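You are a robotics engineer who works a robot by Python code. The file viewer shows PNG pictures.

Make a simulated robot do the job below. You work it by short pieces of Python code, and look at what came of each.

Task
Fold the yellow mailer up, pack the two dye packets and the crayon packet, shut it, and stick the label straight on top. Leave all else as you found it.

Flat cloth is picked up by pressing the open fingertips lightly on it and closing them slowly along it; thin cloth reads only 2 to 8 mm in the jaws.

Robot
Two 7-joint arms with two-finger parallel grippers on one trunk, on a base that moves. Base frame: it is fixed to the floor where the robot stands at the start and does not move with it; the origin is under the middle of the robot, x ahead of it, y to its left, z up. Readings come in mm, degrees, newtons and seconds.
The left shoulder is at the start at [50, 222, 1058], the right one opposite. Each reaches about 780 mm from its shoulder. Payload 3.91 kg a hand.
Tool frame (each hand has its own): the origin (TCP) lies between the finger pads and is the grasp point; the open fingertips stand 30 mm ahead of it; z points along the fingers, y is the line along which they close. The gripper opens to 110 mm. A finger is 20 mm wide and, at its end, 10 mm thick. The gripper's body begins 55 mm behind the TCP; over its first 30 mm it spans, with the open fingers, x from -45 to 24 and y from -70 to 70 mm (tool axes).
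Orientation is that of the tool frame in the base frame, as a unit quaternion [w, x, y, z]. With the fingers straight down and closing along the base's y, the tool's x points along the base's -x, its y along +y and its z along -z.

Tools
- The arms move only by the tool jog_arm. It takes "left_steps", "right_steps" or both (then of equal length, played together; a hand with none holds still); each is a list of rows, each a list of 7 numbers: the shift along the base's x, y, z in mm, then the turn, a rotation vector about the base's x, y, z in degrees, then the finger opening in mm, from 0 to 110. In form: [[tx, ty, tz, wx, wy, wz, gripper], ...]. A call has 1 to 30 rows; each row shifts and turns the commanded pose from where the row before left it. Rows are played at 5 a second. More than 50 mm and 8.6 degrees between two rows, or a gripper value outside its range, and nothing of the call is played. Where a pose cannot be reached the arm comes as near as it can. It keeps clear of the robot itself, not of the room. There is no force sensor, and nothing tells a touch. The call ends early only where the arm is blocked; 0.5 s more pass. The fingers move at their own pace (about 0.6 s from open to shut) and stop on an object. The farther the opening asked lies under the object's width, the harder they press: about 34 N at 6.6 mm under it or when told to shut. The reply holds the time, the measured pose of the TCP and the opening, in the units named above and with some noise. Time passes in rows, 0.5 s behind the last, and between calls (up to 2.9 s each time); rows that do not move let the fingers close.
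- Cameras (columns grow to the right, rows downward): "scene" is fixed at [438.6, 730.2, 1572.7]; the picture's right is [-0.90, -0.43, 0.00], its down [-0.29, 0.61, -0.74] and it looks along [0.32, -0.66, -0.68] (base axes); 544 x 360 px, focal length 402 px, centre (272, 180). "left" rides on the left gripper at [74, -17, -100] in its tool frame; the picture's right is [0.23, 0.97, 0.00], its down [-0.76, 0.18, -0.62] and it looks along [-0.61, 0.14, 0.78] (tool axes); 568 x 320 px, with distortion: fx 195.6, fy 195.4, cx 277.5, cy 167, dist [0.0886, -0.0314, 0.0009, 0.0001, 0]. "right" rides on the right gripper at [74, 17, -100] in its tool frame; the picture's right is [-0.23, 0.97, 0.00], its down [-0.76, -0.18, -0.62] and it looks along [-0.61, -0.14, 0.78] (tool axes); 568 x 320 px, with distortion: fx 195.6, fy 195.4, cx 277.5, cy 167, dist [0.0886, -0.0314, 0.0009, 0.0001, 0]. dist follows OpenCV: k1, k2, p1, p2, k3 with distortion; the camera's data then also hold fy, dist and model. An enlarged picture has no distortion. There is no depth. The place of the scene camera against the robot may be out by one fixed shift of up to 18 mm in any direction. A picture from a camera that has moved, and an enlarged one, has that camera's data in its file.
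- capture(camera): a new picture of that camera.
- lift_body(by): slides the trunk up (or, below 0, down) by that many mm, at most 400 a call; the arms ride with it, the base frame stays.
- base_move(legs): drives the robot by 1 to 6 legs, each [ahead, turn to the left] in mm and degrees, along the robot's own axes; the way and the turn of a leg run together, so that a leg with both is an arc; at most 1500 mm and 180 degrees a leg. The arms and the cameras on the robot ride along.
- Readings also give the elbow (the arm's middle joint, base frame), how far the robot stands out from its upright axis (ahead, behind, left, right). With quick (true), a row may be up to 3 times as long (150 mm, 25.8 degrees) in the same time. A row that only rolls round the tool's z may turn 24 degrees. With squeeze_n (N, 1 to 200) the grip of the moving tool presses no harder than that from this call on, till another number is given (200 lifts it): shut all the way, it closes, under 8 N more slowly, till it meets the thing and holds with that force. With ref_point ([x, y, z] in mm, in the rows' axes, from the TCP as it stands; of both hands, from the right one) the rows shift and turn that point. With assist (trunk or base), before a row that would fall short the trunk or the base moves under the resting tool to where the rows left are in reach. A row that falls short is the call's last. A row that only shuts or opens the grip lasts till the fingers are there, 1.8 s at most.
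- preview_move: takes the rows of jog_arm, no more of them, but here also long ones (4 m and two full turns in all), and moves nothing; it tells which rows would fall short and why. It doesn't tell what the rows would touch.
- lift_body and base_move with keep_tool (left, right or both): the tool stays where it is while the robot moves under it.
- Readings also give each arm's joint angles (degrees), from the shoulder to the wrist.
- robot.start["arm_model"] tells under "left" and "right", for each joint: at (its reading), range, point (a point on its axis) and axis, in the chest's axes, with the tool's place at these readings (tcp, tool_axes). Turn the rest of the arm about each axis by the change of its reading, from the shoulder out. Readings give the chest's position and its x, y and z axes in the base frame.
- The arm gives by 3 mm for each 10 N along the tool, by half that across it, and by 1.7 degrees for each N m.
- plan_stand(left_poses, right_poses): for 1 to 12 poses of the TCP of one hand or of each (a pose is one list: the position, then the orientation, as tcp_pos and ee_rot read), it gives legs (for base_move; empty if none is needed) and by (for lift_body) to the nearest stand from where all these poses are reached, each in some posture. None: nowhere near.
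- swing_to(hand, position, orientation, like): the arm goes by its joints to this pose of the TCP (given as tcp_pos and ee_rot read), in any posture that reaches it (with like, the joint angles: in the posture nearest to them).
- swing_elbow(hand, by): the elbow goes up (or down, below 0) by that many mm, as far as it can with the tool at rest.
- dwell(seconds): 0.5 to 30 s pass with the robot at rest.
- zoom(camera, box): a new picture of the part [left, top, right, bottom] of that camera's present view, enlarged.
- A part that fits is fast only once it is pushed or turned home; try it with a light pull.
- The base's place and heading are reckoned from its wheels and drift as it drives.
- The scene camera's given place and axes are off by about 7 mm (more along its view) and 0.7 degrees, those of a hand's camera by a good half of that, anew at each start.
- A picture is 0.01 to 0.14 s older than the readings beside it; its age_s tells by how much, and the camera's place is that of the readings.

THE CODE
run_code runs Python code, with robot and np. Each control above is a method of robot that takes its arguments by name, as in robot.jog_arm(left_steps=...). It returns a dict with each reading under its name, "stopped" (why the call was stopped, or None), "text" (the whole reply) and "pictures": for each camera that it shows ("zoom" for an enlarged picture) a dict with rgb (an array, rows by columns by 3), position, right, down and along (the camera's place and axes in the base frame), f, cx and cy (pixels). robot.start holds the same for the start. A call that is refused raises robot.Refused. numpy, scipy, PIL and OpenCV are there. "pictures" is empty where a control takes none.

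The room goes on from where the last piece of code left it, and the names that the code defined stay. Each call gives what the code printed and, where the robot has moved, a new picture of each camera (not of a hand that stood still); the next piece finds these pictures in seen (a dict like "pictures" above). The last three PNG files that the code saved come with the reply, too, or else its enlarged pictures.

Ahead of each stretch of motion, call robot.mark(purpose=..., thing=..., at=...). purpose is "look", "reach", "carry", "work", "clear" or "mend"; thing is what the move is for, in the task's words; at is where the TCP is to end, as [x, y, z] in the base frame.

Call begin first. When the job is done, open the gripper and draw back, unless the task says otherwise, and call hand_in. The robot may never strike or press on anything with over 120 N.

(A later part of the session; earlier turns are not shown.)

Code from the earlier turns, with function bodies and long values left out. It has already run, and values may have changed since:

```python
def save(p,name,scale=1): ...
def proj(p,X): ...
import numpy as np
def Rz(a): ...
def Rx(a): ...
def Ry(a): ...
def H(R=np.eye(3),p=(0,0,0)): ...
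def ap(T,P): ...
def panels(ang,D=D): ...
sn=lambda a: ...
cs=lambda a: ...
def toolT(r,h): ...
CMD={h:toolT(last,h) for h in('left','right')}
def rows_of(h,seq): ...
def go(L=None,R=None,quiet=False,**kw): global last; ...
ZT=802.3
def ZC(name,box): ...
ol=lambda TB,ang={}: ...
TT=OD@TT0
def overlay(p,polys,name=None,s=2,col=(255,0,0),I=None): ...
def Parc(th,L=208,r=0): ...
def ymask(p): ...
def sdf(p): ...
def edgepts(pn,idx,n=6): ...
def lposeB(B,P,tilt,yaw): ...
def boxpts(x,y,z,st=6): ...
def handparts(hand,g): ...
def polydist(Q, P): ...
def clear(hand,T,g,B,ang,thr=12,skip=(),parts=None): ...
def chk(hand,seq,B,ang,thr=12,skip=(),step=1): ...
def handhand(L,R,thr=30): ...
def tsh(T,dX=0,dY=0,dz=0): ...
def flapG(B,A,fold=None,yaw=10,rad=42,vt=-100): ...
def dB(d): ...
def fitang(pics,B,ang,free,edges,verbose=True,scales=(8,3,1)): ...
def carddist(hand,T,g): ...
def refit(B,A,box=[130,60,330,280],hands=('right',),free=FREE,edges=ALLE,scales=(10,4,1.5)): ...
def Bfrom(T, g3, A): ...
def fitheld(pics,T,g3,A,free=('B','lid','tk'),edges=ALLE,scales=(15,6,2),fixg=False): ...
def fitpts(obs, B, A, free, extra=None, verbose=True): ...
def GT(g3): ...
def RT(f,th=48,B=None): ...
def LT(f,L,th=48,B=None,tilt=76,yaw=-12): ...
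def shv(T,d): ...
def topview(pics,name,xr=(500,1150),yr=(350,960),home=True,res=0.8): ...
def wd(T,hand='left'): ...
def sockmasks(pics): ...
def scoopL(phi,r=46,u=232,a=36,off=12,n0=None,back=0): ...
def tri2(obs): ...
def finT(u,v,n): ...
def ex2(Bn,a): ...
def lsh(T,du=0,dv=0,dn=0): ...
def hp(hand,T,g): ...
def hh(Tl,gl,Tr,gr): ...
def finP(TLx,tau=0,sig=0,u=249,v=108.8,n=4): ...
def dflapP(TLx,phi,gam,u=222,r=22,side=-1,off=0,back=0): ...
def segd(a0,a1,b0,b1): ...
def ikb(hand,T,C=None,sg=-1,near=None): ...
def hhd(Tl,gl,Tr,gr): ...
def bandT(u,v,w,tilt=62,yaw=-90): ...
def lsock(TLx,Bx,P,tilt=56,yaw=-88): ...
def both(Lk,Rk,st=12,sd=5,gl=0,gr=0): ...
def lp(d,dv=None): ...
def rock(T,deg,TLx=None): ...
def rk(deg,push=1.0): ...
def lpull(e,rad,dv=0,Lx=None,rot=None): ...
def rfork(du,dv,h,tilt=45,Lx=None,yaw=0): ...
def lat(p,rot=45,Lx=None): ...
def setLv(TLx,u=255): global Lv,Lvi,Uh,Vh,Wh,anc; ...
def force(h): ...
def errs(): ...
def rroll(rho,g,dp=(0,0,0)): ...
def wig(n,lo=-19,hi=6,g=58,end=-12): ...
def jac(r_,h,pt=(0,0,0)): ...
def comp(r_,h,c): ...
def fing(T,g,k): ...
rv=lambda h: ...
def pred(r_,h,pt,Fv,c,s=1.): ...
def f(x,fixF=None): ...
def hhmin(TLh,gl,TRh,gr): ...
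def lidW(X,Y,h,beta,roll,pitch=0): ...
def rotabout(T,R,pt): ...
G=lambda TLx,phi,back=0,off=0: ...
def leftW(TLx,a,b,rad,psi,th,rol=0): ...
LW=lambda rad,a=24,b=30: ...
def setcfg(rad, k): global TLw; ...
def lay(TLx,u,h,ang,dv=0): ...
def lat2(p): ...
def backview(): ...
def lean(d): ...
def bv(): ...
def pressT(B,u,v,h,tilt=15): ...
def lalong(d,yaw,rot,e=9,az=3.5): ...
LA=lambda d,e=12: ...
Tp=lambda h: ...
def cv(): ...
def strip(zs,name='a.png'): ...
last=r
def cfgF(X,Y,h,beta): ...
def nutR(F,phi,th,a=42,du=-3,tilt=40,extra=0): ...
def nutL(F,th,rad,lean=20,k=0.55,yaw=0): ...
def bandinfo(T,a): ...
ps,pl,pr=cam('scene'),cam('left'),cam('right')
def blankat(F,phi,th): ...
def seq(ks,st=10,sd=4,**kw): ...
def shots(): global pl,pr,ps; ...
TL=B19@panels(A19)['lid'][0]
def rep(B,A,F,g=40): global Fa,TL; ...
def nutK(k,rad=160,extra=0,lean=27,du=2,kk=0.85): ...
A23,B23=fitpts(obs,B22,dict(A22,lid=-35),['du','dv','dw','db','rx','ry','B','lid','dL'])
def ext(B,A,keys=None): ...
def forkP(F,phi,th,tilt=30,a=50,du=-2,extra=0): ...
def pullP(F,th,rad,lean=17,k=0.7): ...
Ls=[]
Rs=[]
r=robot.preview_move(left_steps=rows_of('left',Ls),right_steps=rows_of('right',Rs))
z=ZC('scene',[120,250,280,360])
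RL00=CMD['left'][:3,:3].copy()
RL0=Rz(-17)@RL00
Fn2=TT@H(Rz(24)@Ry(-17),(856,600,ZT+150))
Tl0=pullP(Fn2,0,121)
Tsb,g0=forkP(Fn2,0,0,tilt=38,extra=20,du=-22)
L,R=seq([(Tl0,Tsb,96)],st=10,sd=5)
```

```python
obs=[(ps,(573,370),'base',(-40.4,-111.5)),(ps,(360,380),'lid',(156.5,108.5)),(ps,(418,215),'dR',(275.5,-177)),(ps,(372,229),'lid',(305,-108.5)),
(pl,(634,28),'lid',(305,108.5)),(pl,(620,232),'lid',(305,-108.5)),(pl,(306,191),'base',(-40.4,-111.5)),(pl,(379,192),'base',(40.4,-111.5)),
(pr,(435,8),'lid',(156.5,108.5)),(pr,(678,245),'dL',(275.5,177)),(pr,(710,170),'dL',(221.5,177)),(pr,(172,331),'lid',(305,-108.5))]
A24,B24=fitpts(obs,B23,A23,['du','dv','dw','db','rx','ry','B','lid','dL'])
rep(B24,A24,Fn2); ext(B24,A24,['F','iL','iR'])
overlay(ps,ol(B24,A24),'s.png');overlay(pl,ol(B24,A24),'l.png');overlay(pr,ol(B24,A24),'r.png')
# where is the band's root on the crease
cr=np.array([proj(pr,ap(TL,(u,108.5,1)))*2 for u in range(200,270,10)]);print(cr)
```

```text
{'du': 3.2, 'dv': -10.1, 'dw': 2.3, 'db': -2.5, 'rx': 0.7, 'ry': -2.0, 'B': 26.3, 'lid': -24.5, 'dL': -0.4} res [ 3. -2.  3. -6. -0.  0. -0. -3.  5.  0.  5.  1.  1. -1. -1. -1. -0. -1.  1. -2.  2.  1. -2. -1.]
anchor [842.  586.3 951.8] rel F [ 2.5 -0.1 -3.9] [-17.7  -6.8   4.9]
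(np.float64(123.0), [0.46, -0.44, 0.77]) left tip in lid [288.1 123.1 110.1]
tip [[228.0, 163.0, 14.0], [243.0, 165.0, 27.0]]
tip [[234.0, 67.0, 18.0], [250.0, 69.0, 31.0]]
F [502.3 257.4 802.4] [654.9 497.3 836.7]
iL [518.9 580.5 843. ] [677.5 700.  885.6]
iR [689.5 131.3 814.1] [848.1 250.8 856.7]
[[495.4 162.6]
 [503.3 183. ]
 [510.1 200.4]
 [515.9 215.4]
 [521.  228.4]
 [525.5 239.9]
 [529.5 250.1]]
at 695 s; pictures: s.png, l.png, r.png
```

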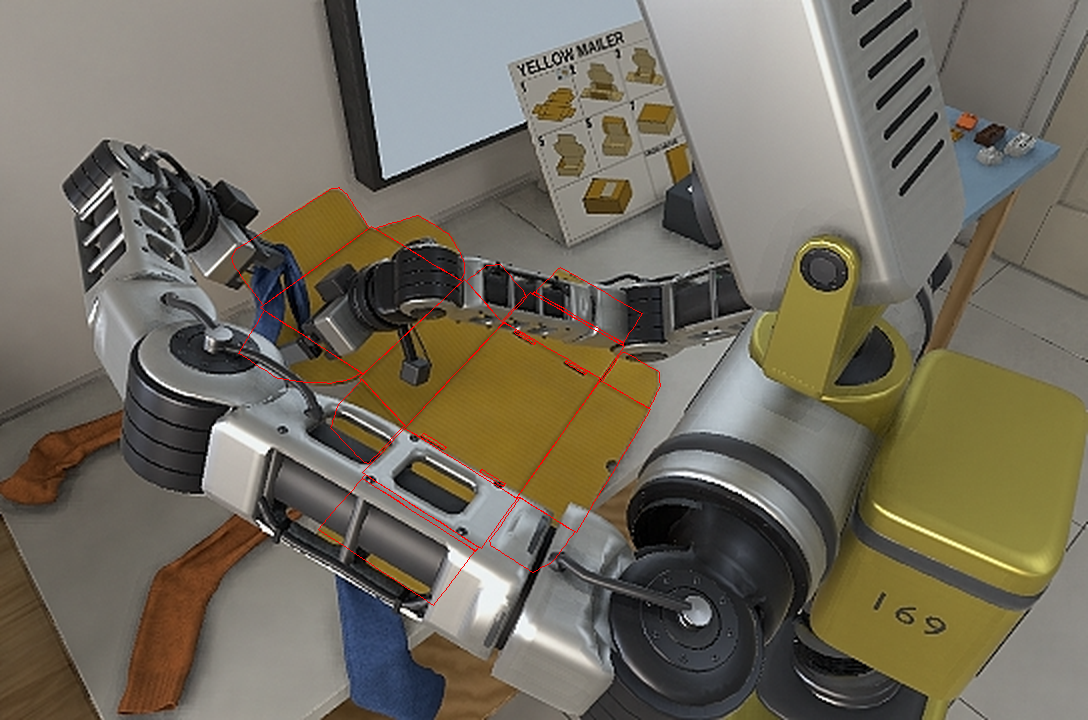

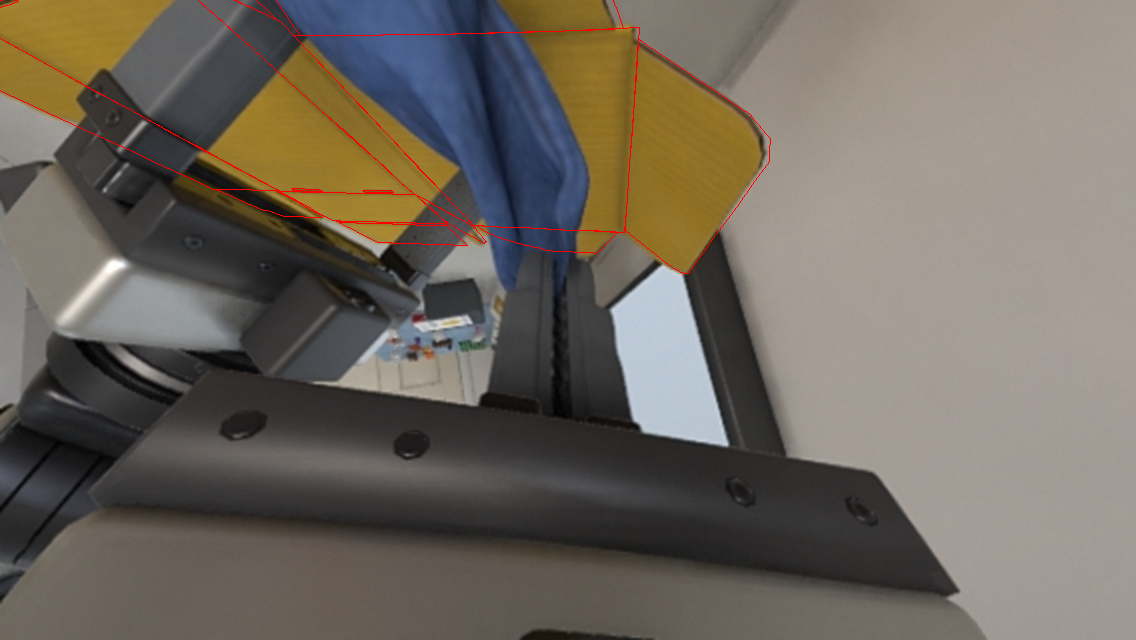

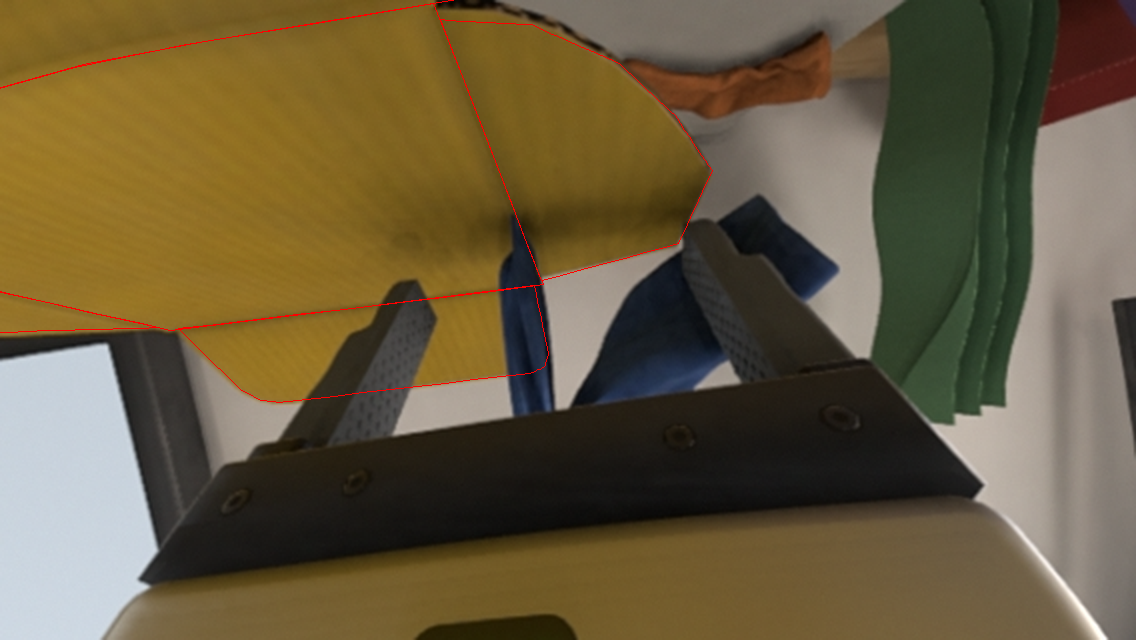

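```python
Fn2=TT@H(Rz(20.5)@Ry(-17),(842,586.3,951.8))
k1=(CMD['left'],*forkP(Fn2,0,-2,tilt=36,du=0,extra=-3))
k2=(pullP(Fn2,0,150,lean=19),*forkP(Fn2,0,-2,tilt=33,du=0,extra=-6))
k3=(pullP(Fn2,5,172,lean=17),*forkP(Fn2,30,5,tilt=30,du=0,extra=-8))
L,R=seq([k1,k2,k3],st=9,sd=4)
print(len(L),[round(float(hhmin(l[0],3,r[0],r[1]))) for l,r in zip(L,R)])
go(L,R); shots()
```

```text
10 [38, 38, 40, 43, 44, 44, 47, 52, 57, 62]
>> left joints allow a turn about the tool's z of: [270.0, -90.0]
>> right joints allow a turn about the tool's z of: [110.0, -280.0]
left tcp [1003.3  247.8 1128. ] err [ 0.9 -1.8 -5. ] rot err [ 0.5 -0.1 -0.3] grip 2.9 q [109.8, 15.8, -109.1, 51.1, -31.1, 65.1, 92.4]
right tcp [991.6 228.  970.2] err [-1.1  1.9 10.7] rot err [-0.4 -1.3 -0. ] grip 93.8 q [50.6, 0.9, -47.7, 85.6, 1.5, -86.9, 41.5]
t 697.2 chest [409.5, 302.3, 1155.6] stopped None
at 698 s; pictures: scene, right, left, s.png, l.png, r.png
```

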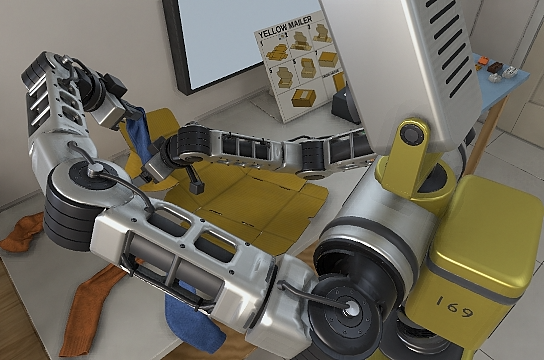

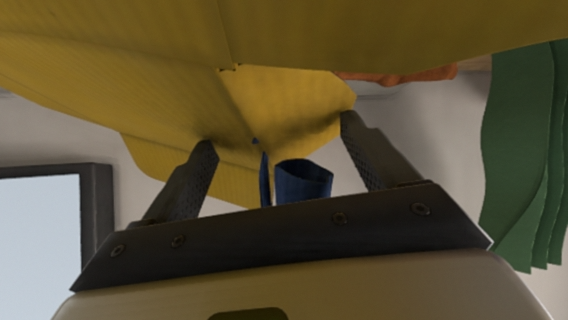

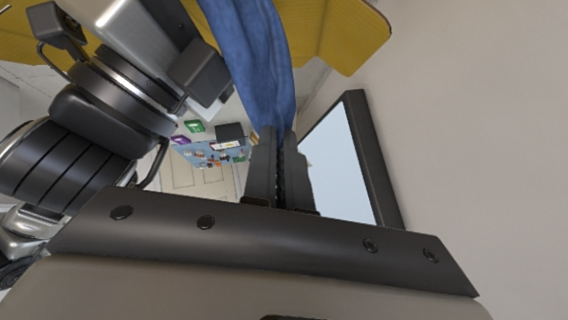

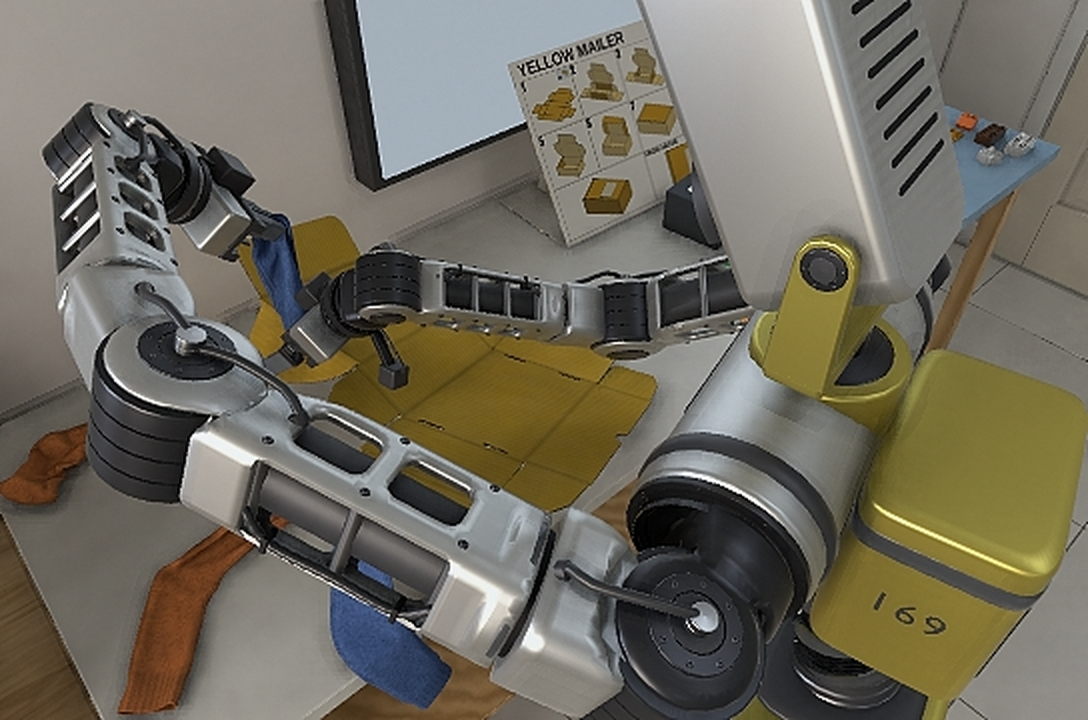

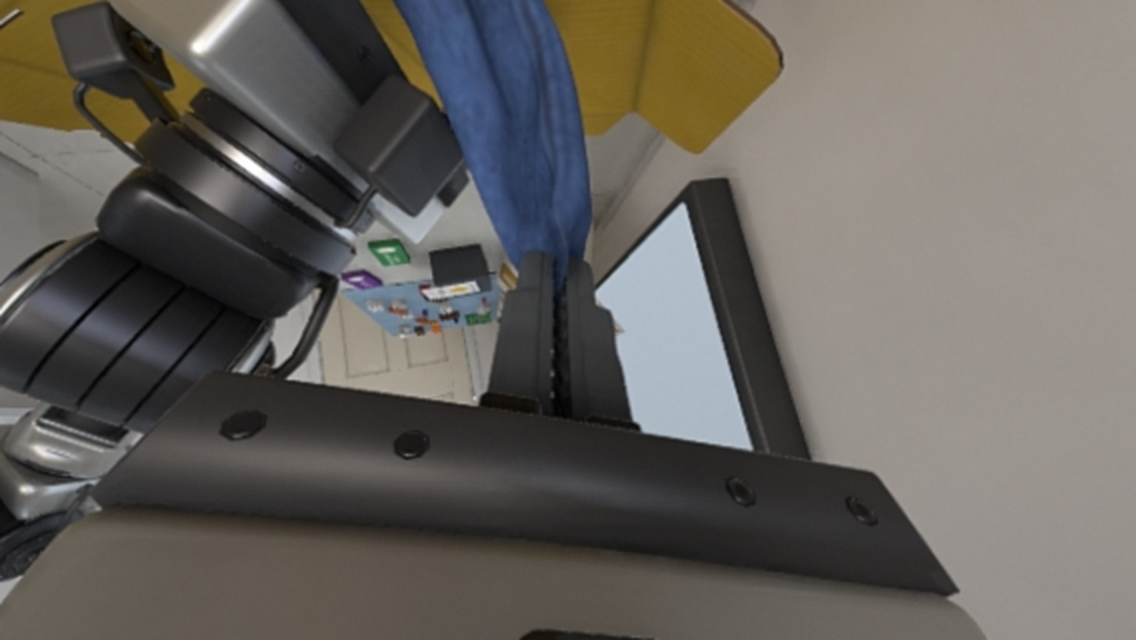

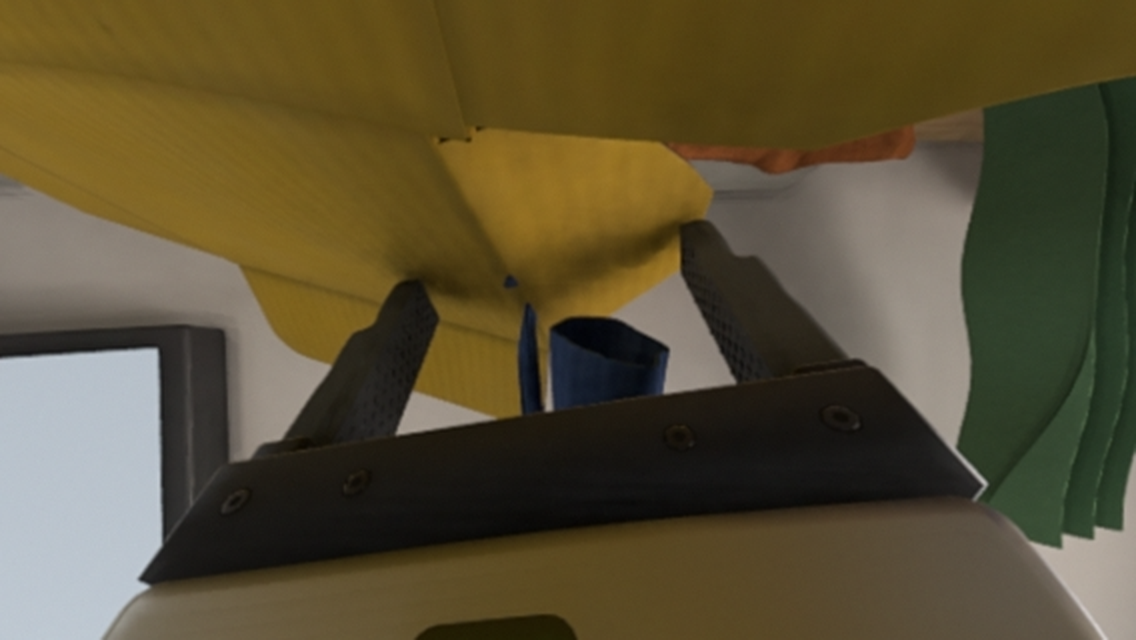

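```python
obs=[(ps,(570,373),'base',(-40.4,-111.5)),(ps,(432,424),'base',(40.4,111.5)),(ps,(494,448),'base',(-40.4,111.5)),(ps,(400,417),'base',(77,116)),(ps,(356,365),'lid',(156.5,108.5)),(ps,(656,385),'eFR',(-137,-187.5)),
(pl,(634,111),'lid',(305,-108.5)),(pl,(600,136),'dR',(275.5,-177)),
(pr,(440,139),'lid',(156.5,108.5)),(pr,(681,270),'dL',(275.5,177)),(pr,(713,191),'dL',(221.5,177)),(pr,(238,264),'lid',(305,-108.5))]
A25,B25=fitpts(obs,B24,dict(A24,dL=-50),['du','dv','dw','db','rx','ry','B','lid','dL'])
rep(B25,A25,Fn2); ext(B25,A25,['F','oR','iR'])
print(clear('right',toolT(last,'right'),94,B25,A25,thr=25))
overlay(ps,ol(B25,A25),'s.png');overlay(pr,ol(B25,A25),'r.png')
z=ZC('right',[215,115,325,195]); save(z,'l.png',2)
```

```text
{'du': 1.6, 'dv': 11.6, 'dw': 13.7, 'db': 0.2, 'rx': 16.9, 'ry': 14.7, 'B': 31.8, 'lid': -16.3, 'dL': -46.5} res [-0.  5.  0.  1.  2.  1.  2. -1.  3. -1. -2. -5.  2.  3.  5. -3.  1.  0.  2. -1. -1.  1. -8. -1.]
anchor [847.  585.2 963.7] rel F [20.2  1.1 -2.8] [ 7.6 -2.8 10.1]
(np.float64(155.0), [0.54, -0.29, 0.79]) left tip in lid [272.2 176.4 134.6]
tip [[229.0, 146.0, -39.0], [245.0, 152.0, -30.0]]
tip [[233.0, 62.0, 1.0], [249.0, 67.0, 11.0]]
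F [492.6 264.9 822.2] [650.3 493.3 902.7]
oR [650.7 224.8 795.1] [823.  354.5 824.9]
iR [686.6 156.  766.6] [848.2 279.4 795.3]
[('f+', 'dL', 1), ('f-', 'lid', 1)]
at 698 s; pictures: s.png, r.png, l.png
```

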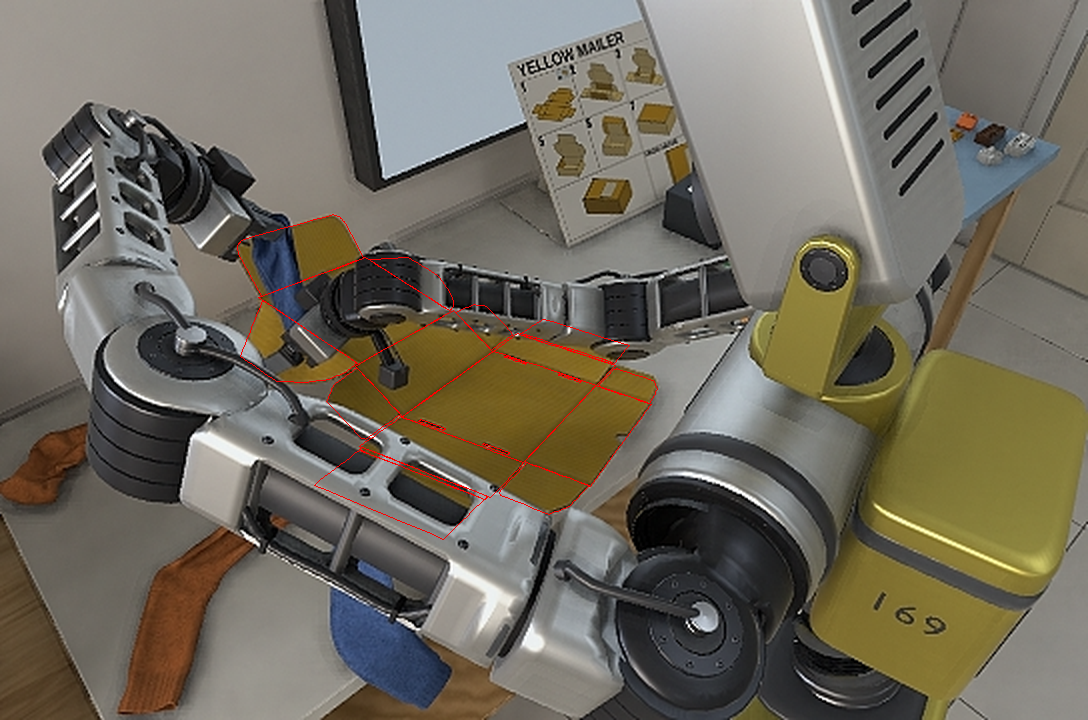

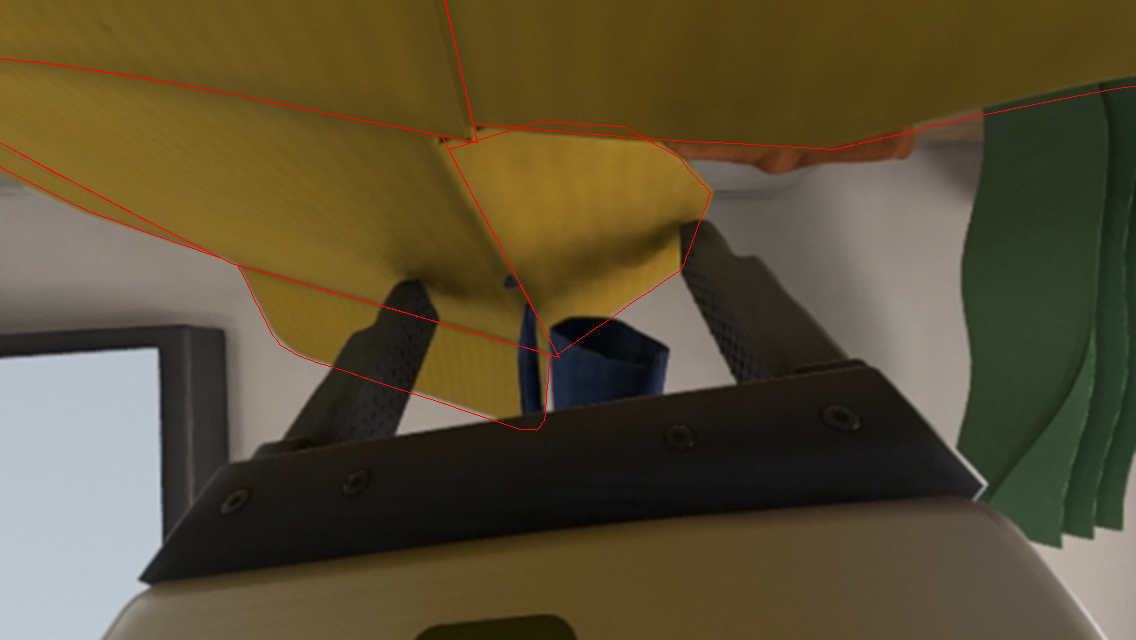

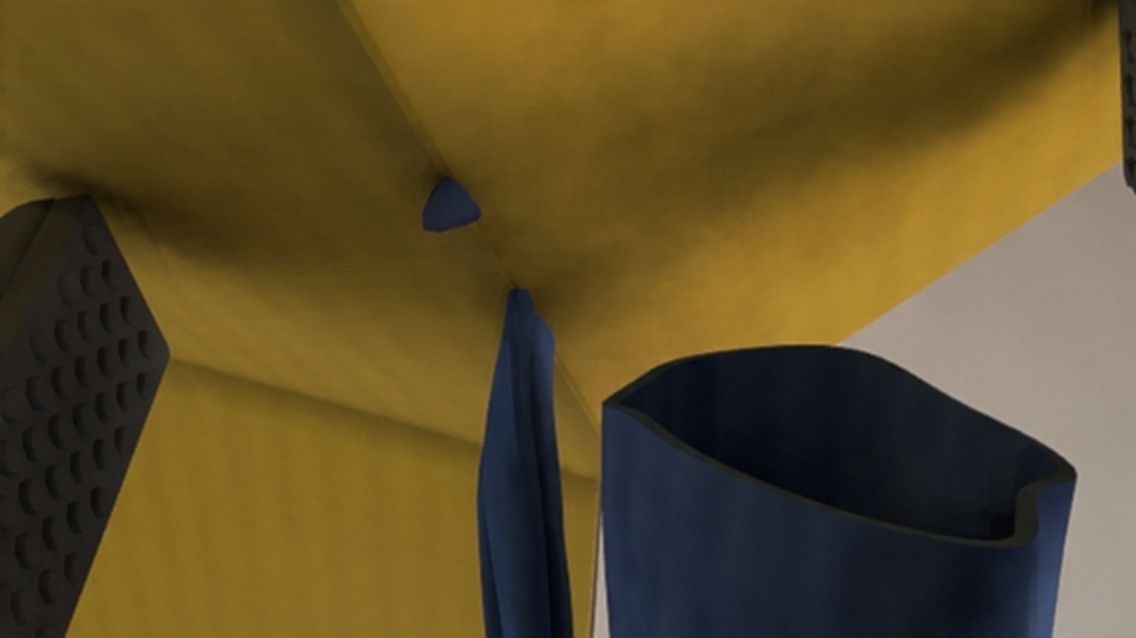

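```python
opn=lambda phi,a=54,b=46.5:np.sqrt(a*a+b*b+2*a*b*cs(phi))+1.4
def stage(phi,th,rad,tilt,lag=6,du=0,lean=17,extra=-1):
    return pullP(Fn2,th,rad,lean=lean),forkP(Fn2,phi,th,tilt=tilt,du=du,extra=extra)[0],opn(phi-lag)
L,R=seq([stage(62,13,181,29,lag=10),stage(85,25,181,27,lag=8)],st=9,sd=3)
print(len(L),[round(float(hhmin(l[0],3,r[0],r[1]))) for l,r in zip(L,R)],[round(r[1]) for r in R])
go(L,R); shots()
z=ZC('right',[190,80,370,210]); save(z,'l.png',2)
```

```text
8 [65, 67, 69, 69, 68, 67, 66, 65] [92, 92, 92, 89, 87, 85, 83, 80]
>> left joints allow a turn about the tool's z of: [260.0, -110.0]
>> right joints allow a turn about the tool's z of: [120.0, -250.0]
left tcp [1011.   307.4 1127.4] err [ 1.3 -3.   3.1] rot err [ 0.3 -0.3  0.1] grip 2.9 q [102.8, 27.2, -101.1, 53.2, -24.9, 67.6, 78.9]
right tcp [997.  228.1 955.3] err [-1.1  4.2  8. ] rot err [-0.1 -0.8  0.6] grip 80.9 q [56.0, -5.8, -56.0, 71.4, -7.1, -95.3, 40.1]
t 700.1 chest [409.4, 302.2, 1155.6] stopped None
at 702 s; pictures: scene, right, left, s.png, r.png, l.png
```

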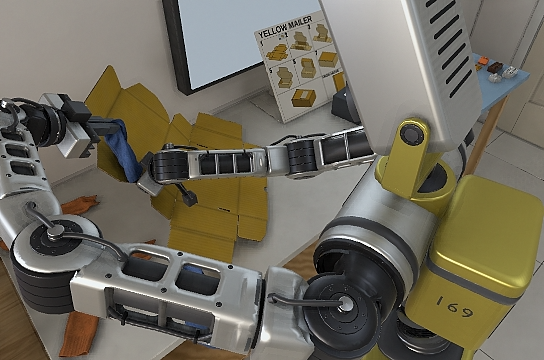

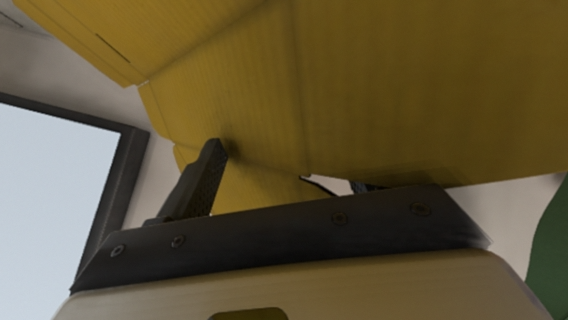

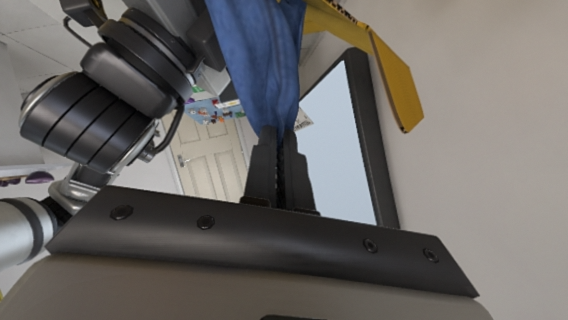

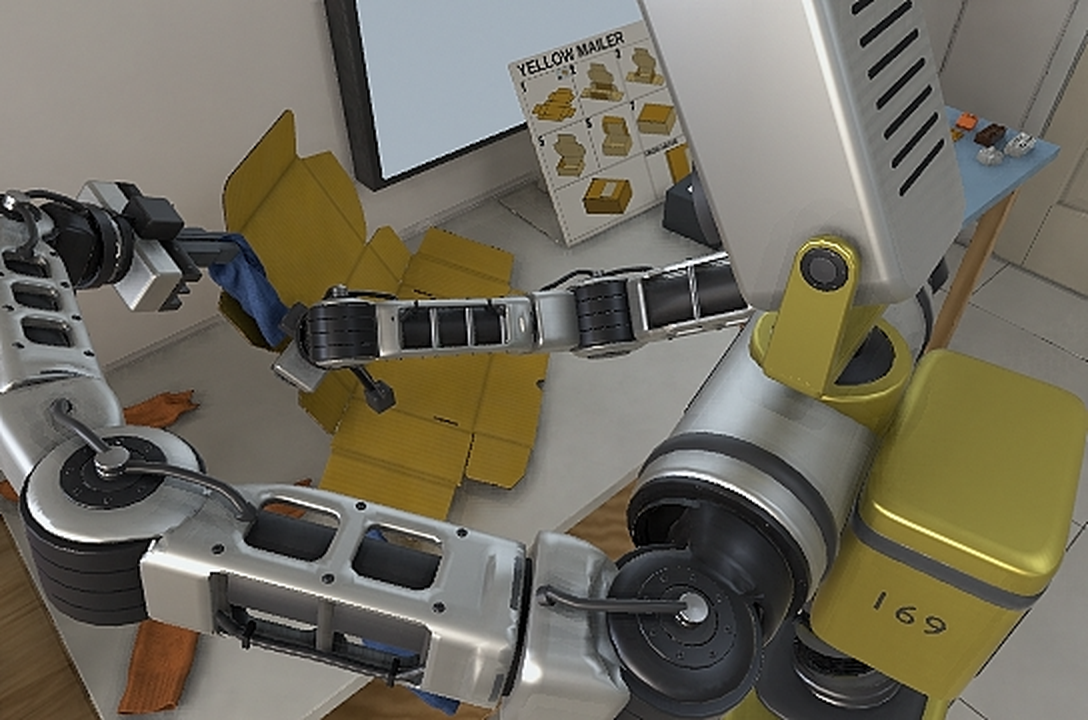

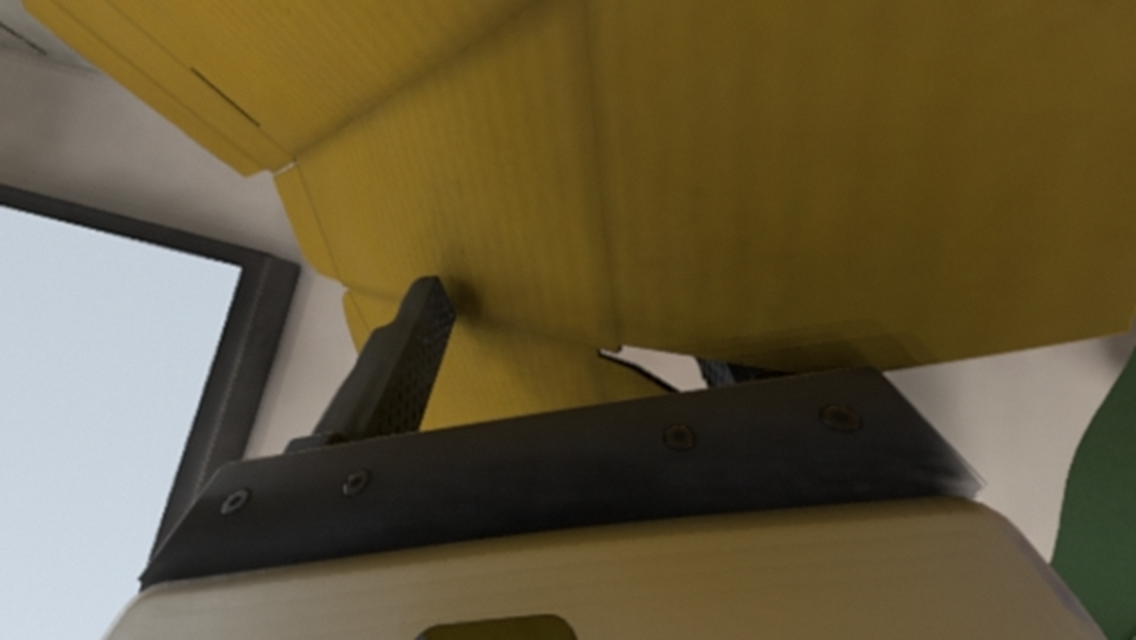

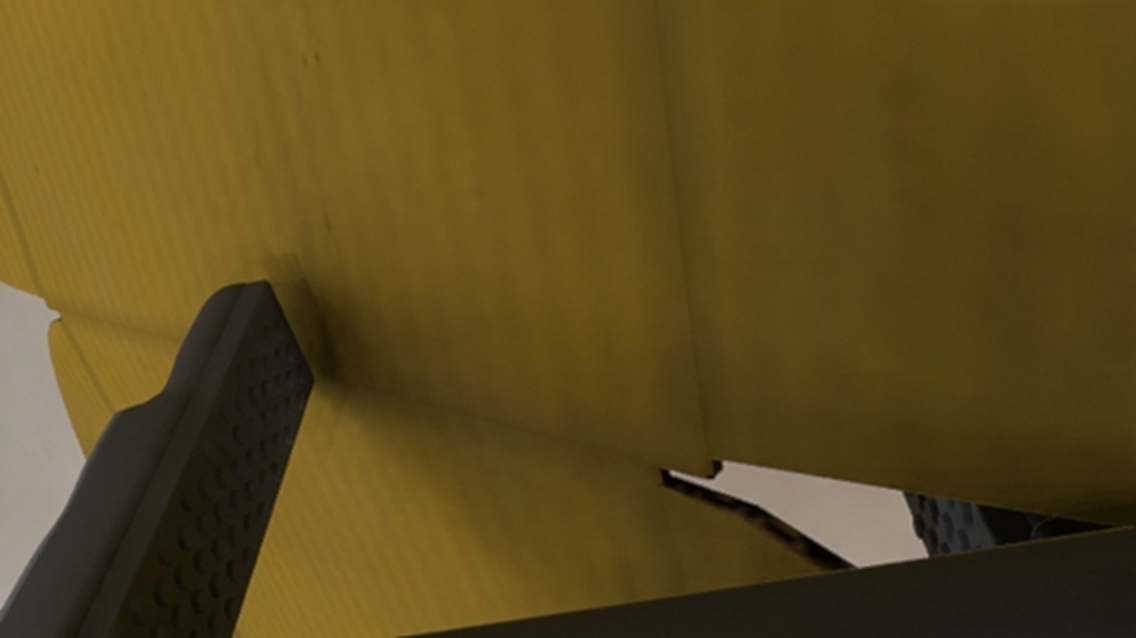

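```python
obs=[(ps,(445,421),'base',(-40.4,111.5)),(ps,(474,432),'base',(-77,116)),(ps,(431,228),'iR',(71,-280)),(ps,(513,254),'iR',(-71,-280)),(ps,(333,151),'dR',(275.5,-177)),(ps,(297,157),'lid',(305,-108.5)),(ps,(367,240),'lid',(156.5,-108.5)),(ps,(222,226),'lid',(305,108.5)),
(pr,(598,351),'lid',(156.5,108.5)),(pr,(346,288),'lid',(156.5,-108.5)),(pr,(297,160),'base',(77,-116)),(pr,(243,109),'base',(40.4,-111.5)),(pl,(738,50),'lid',(305,108.5))]
A26,B26=fitpts(obs,B25,dict(A25,dL=0),['du','dv','dw','db','rx','ry','B','lid'])
rep(B26,A26,Fn2); ext(B26,A26,['base','F','oR','iR','iL','tk'])
print(clear('right',toolT(last,'right'),81,B26,A26,thr=25)); print(clear('left',toolT(last,'left'),3,B26,A26,thr=40))
overlay(ps,ol(B26,A26),'s.png');overlay(pr,ol(B26,A26),'r.png');overlay(pl,ol(B26,A26),'l.png')
```

```text
{'du': 53.5, 'dv': 2.4, 'dw': 58.9, 'db': 7.5, 'rx': -22.3, 'ry': -12.0, 'B': -0.6, 'lid': 30.9} res [  22.    3.   21.    8.   75.  -30.   83.  -19.   23.    1.   14.    5.   32.    4.  -17.   39.    2.    2. -180.  -16. -386.   -2.   -2.  126.
    1.    1.]
anchor [ 863.4  627.1 1007.1] rel F [  1.5 -27.2   8.2] [49.  30.8 42.9]
(np.float64(123.0), [0.64, -0.1, 0.76]) left tip in lid [298.9 145.7  98.4]
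tip [[155.0, 112.0, -52.0], [175.0, 113.0, -52.0]]
tip [[161.0, 39.0, -17.0], [181.0, 40.0, -18.0]]
base [612.3 289.5 896.9] [854.2 568.7 945.3]
F [547.6 255.3 878.6] [722.1 494.1 908.5]
iL [540.6 573.2 890.3] [699.8 708.8 928.5]
oR [722.9 219.3 908.5] [892.2 362.1 949.3]
iR [766.7 149.4 913.7] [925.9 285.  951.9]
tk [ 908.9  466.5 1056. ] [1013.6  655.4 1134.4]
[('f+', 'B', 19), ('f+', 'eBL', 4), ('f+', 'dL', 1), ('f-', 'B', 6), ('f-', 'lid', 0), ('body', 'eBL', 3), ('body', 'dL', 14), ('cam', 'base', 22), ('cam', 'eBL', 21), ('cam', 'oL', 9)]
[]
at 702 s; pictures: s.png, r.png, l.png
```

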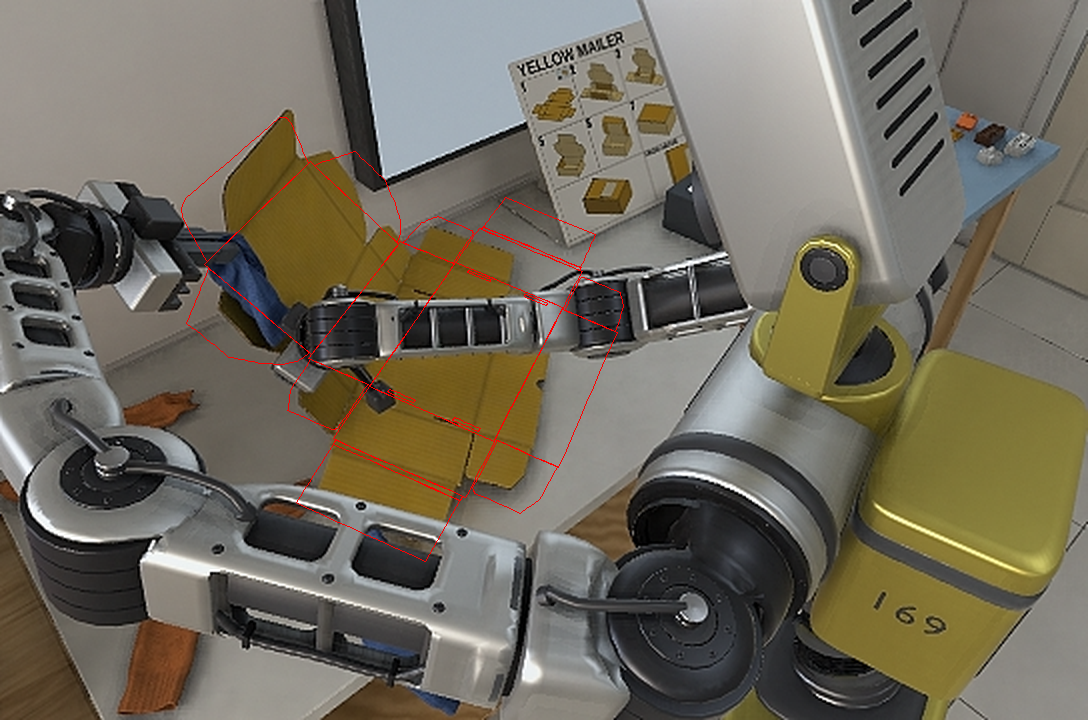

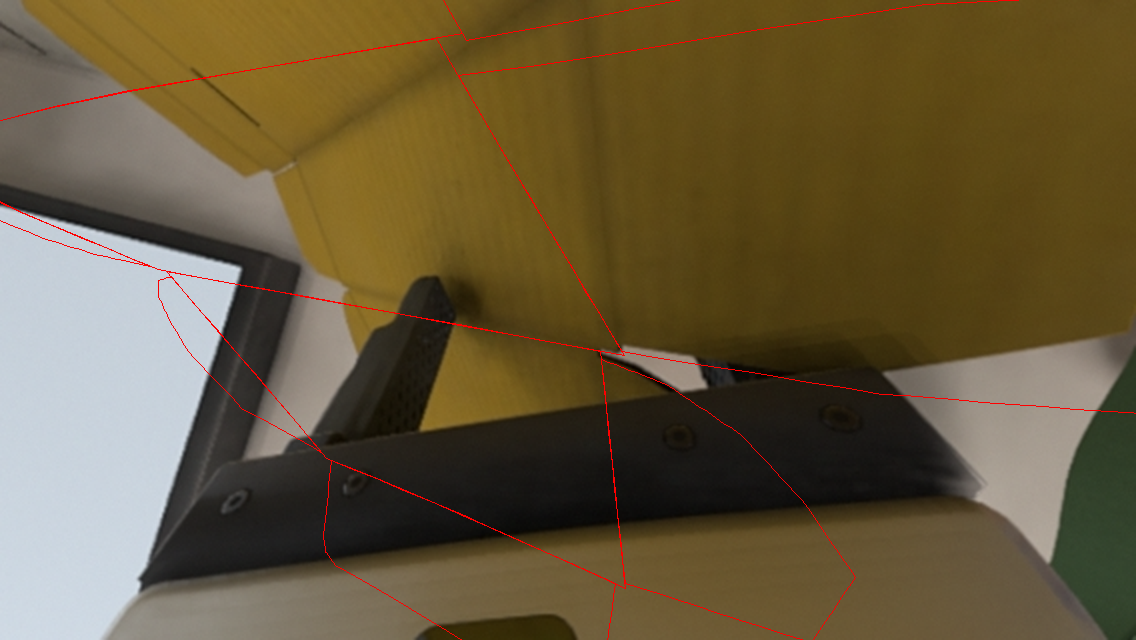

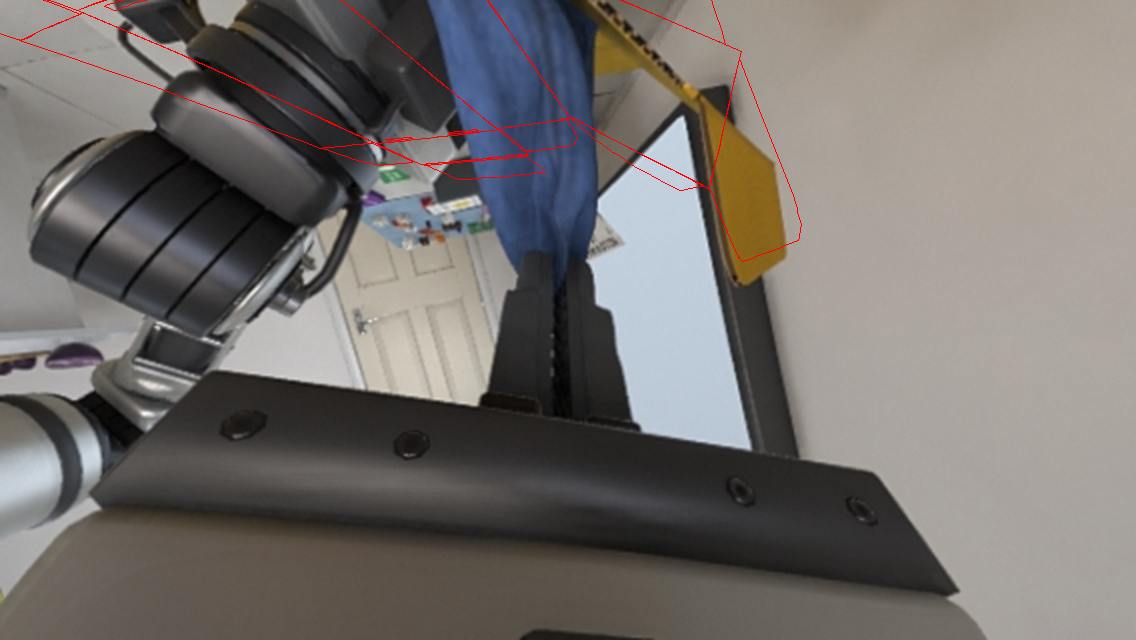

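```python
obs[-1]=(pl,(698,97),'lid',(305,108.5))
def multifit(obs,A,free,starts):
    best=None
    for B0,A0 in starts:
        a,b=fitpts(obs,B0,dict(A,**A0),free,verbose=False); Pn=panels(a)
        r=np.array([proj(p,ap(b@Pn[pn][0],(*uv,1)))*2-np.array(px) for p,px,pn,uv in obs]); c=np.sqrt(9+(r**2).sum(1)).sum()
        if best is None or c<best[0]: best=(c,a,b,r)
    print(best[1],best[3].round(0).tolist()); return best[1],best[2]
FREE=['du','dv','dw','db','rx','ry','B','lid']
A26,B26=multifit(obs,dict(A25,dL=0),FREE,[(TT@H(Rz(b_)@Ry(-p_),(X_,Y_,ZT+40)),dict(B=35,lid=l_)) for b_ in(30,45) for p_ in(0,20) for X_,Y_ in[(760,480),(800,450)] for l_ in(-10,20)])
rep(B26,A26,Fn2); ext(B26,A26,['base','F','oR','iR','iL','tk'])
print(clear('right',toolT(last,'right'),81,B26,A26,thr=25)); print(clear('left',toolT(last,'left'),3,B26,A26,thr=40))
overlay(ps,ol(B26,A26),'s.png');overlay(pr,ol(B26,A26),'r.png');overlay(pl,ol(B26,A26),'l.png')
```

```text
{'B': 42.0, 'lid': -4.3, 'dL': 0, 'tk': 36.0} [[-6.0, -0.0], [-7.0, -1.0], [-27.0, -7.0], [-23.0, -6.0], [-36.0, -1.0], [-31.0, 1.0], [-21.0, 3.0], [-17.0, 32.0], [-0.0, -2.0], [-8.0, -0.0], [1.0, -3.0], [-12.0, -12.0], [1.0, 25.0]]
anchor [ 858.9  629.6 1018. ] rel F [ 16.2 -40.1  20.3] [49.  34.6 54.3]
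(np.float64(111.0), [0.64, -0.1, 0.76]) left tip in lid [317.5 152.3  60.2]
tip [[137.0, 108.0, -39.0], [156.0, 106.0, -44.0]]
tip [[144.0, 46.0, 13.0], [163.0, 44.0, 8.0]]
base [695.7 313.1 826. ] [965.5 580.  881.4]
F [646.7 262.7 799.3] [862.8 474.7 828.3]
iL [582.8 538.2 830.3] [732.8 688.9 881. ]
oR [864.3 257.5 825. ] [1023.   417.   879.2]
iR [928.4 204.2 826.4] [1078.4  354.9  877. ]
tk [ 886.6  505.6 1075.2] [1037.6  652.4 1146.9]
[('f+', 'B', 20), ('f+', 'eBL', 2), ('f+', 'dL', 1), ('f-', 'B', 10), ('f-', 'lid', 8), ('body', 'eBL', 11), ('body', 'dL', 0), ('hous', 'dL', 22)]
[]
at 702 s; pictures: s.png, r.png, l.png
```

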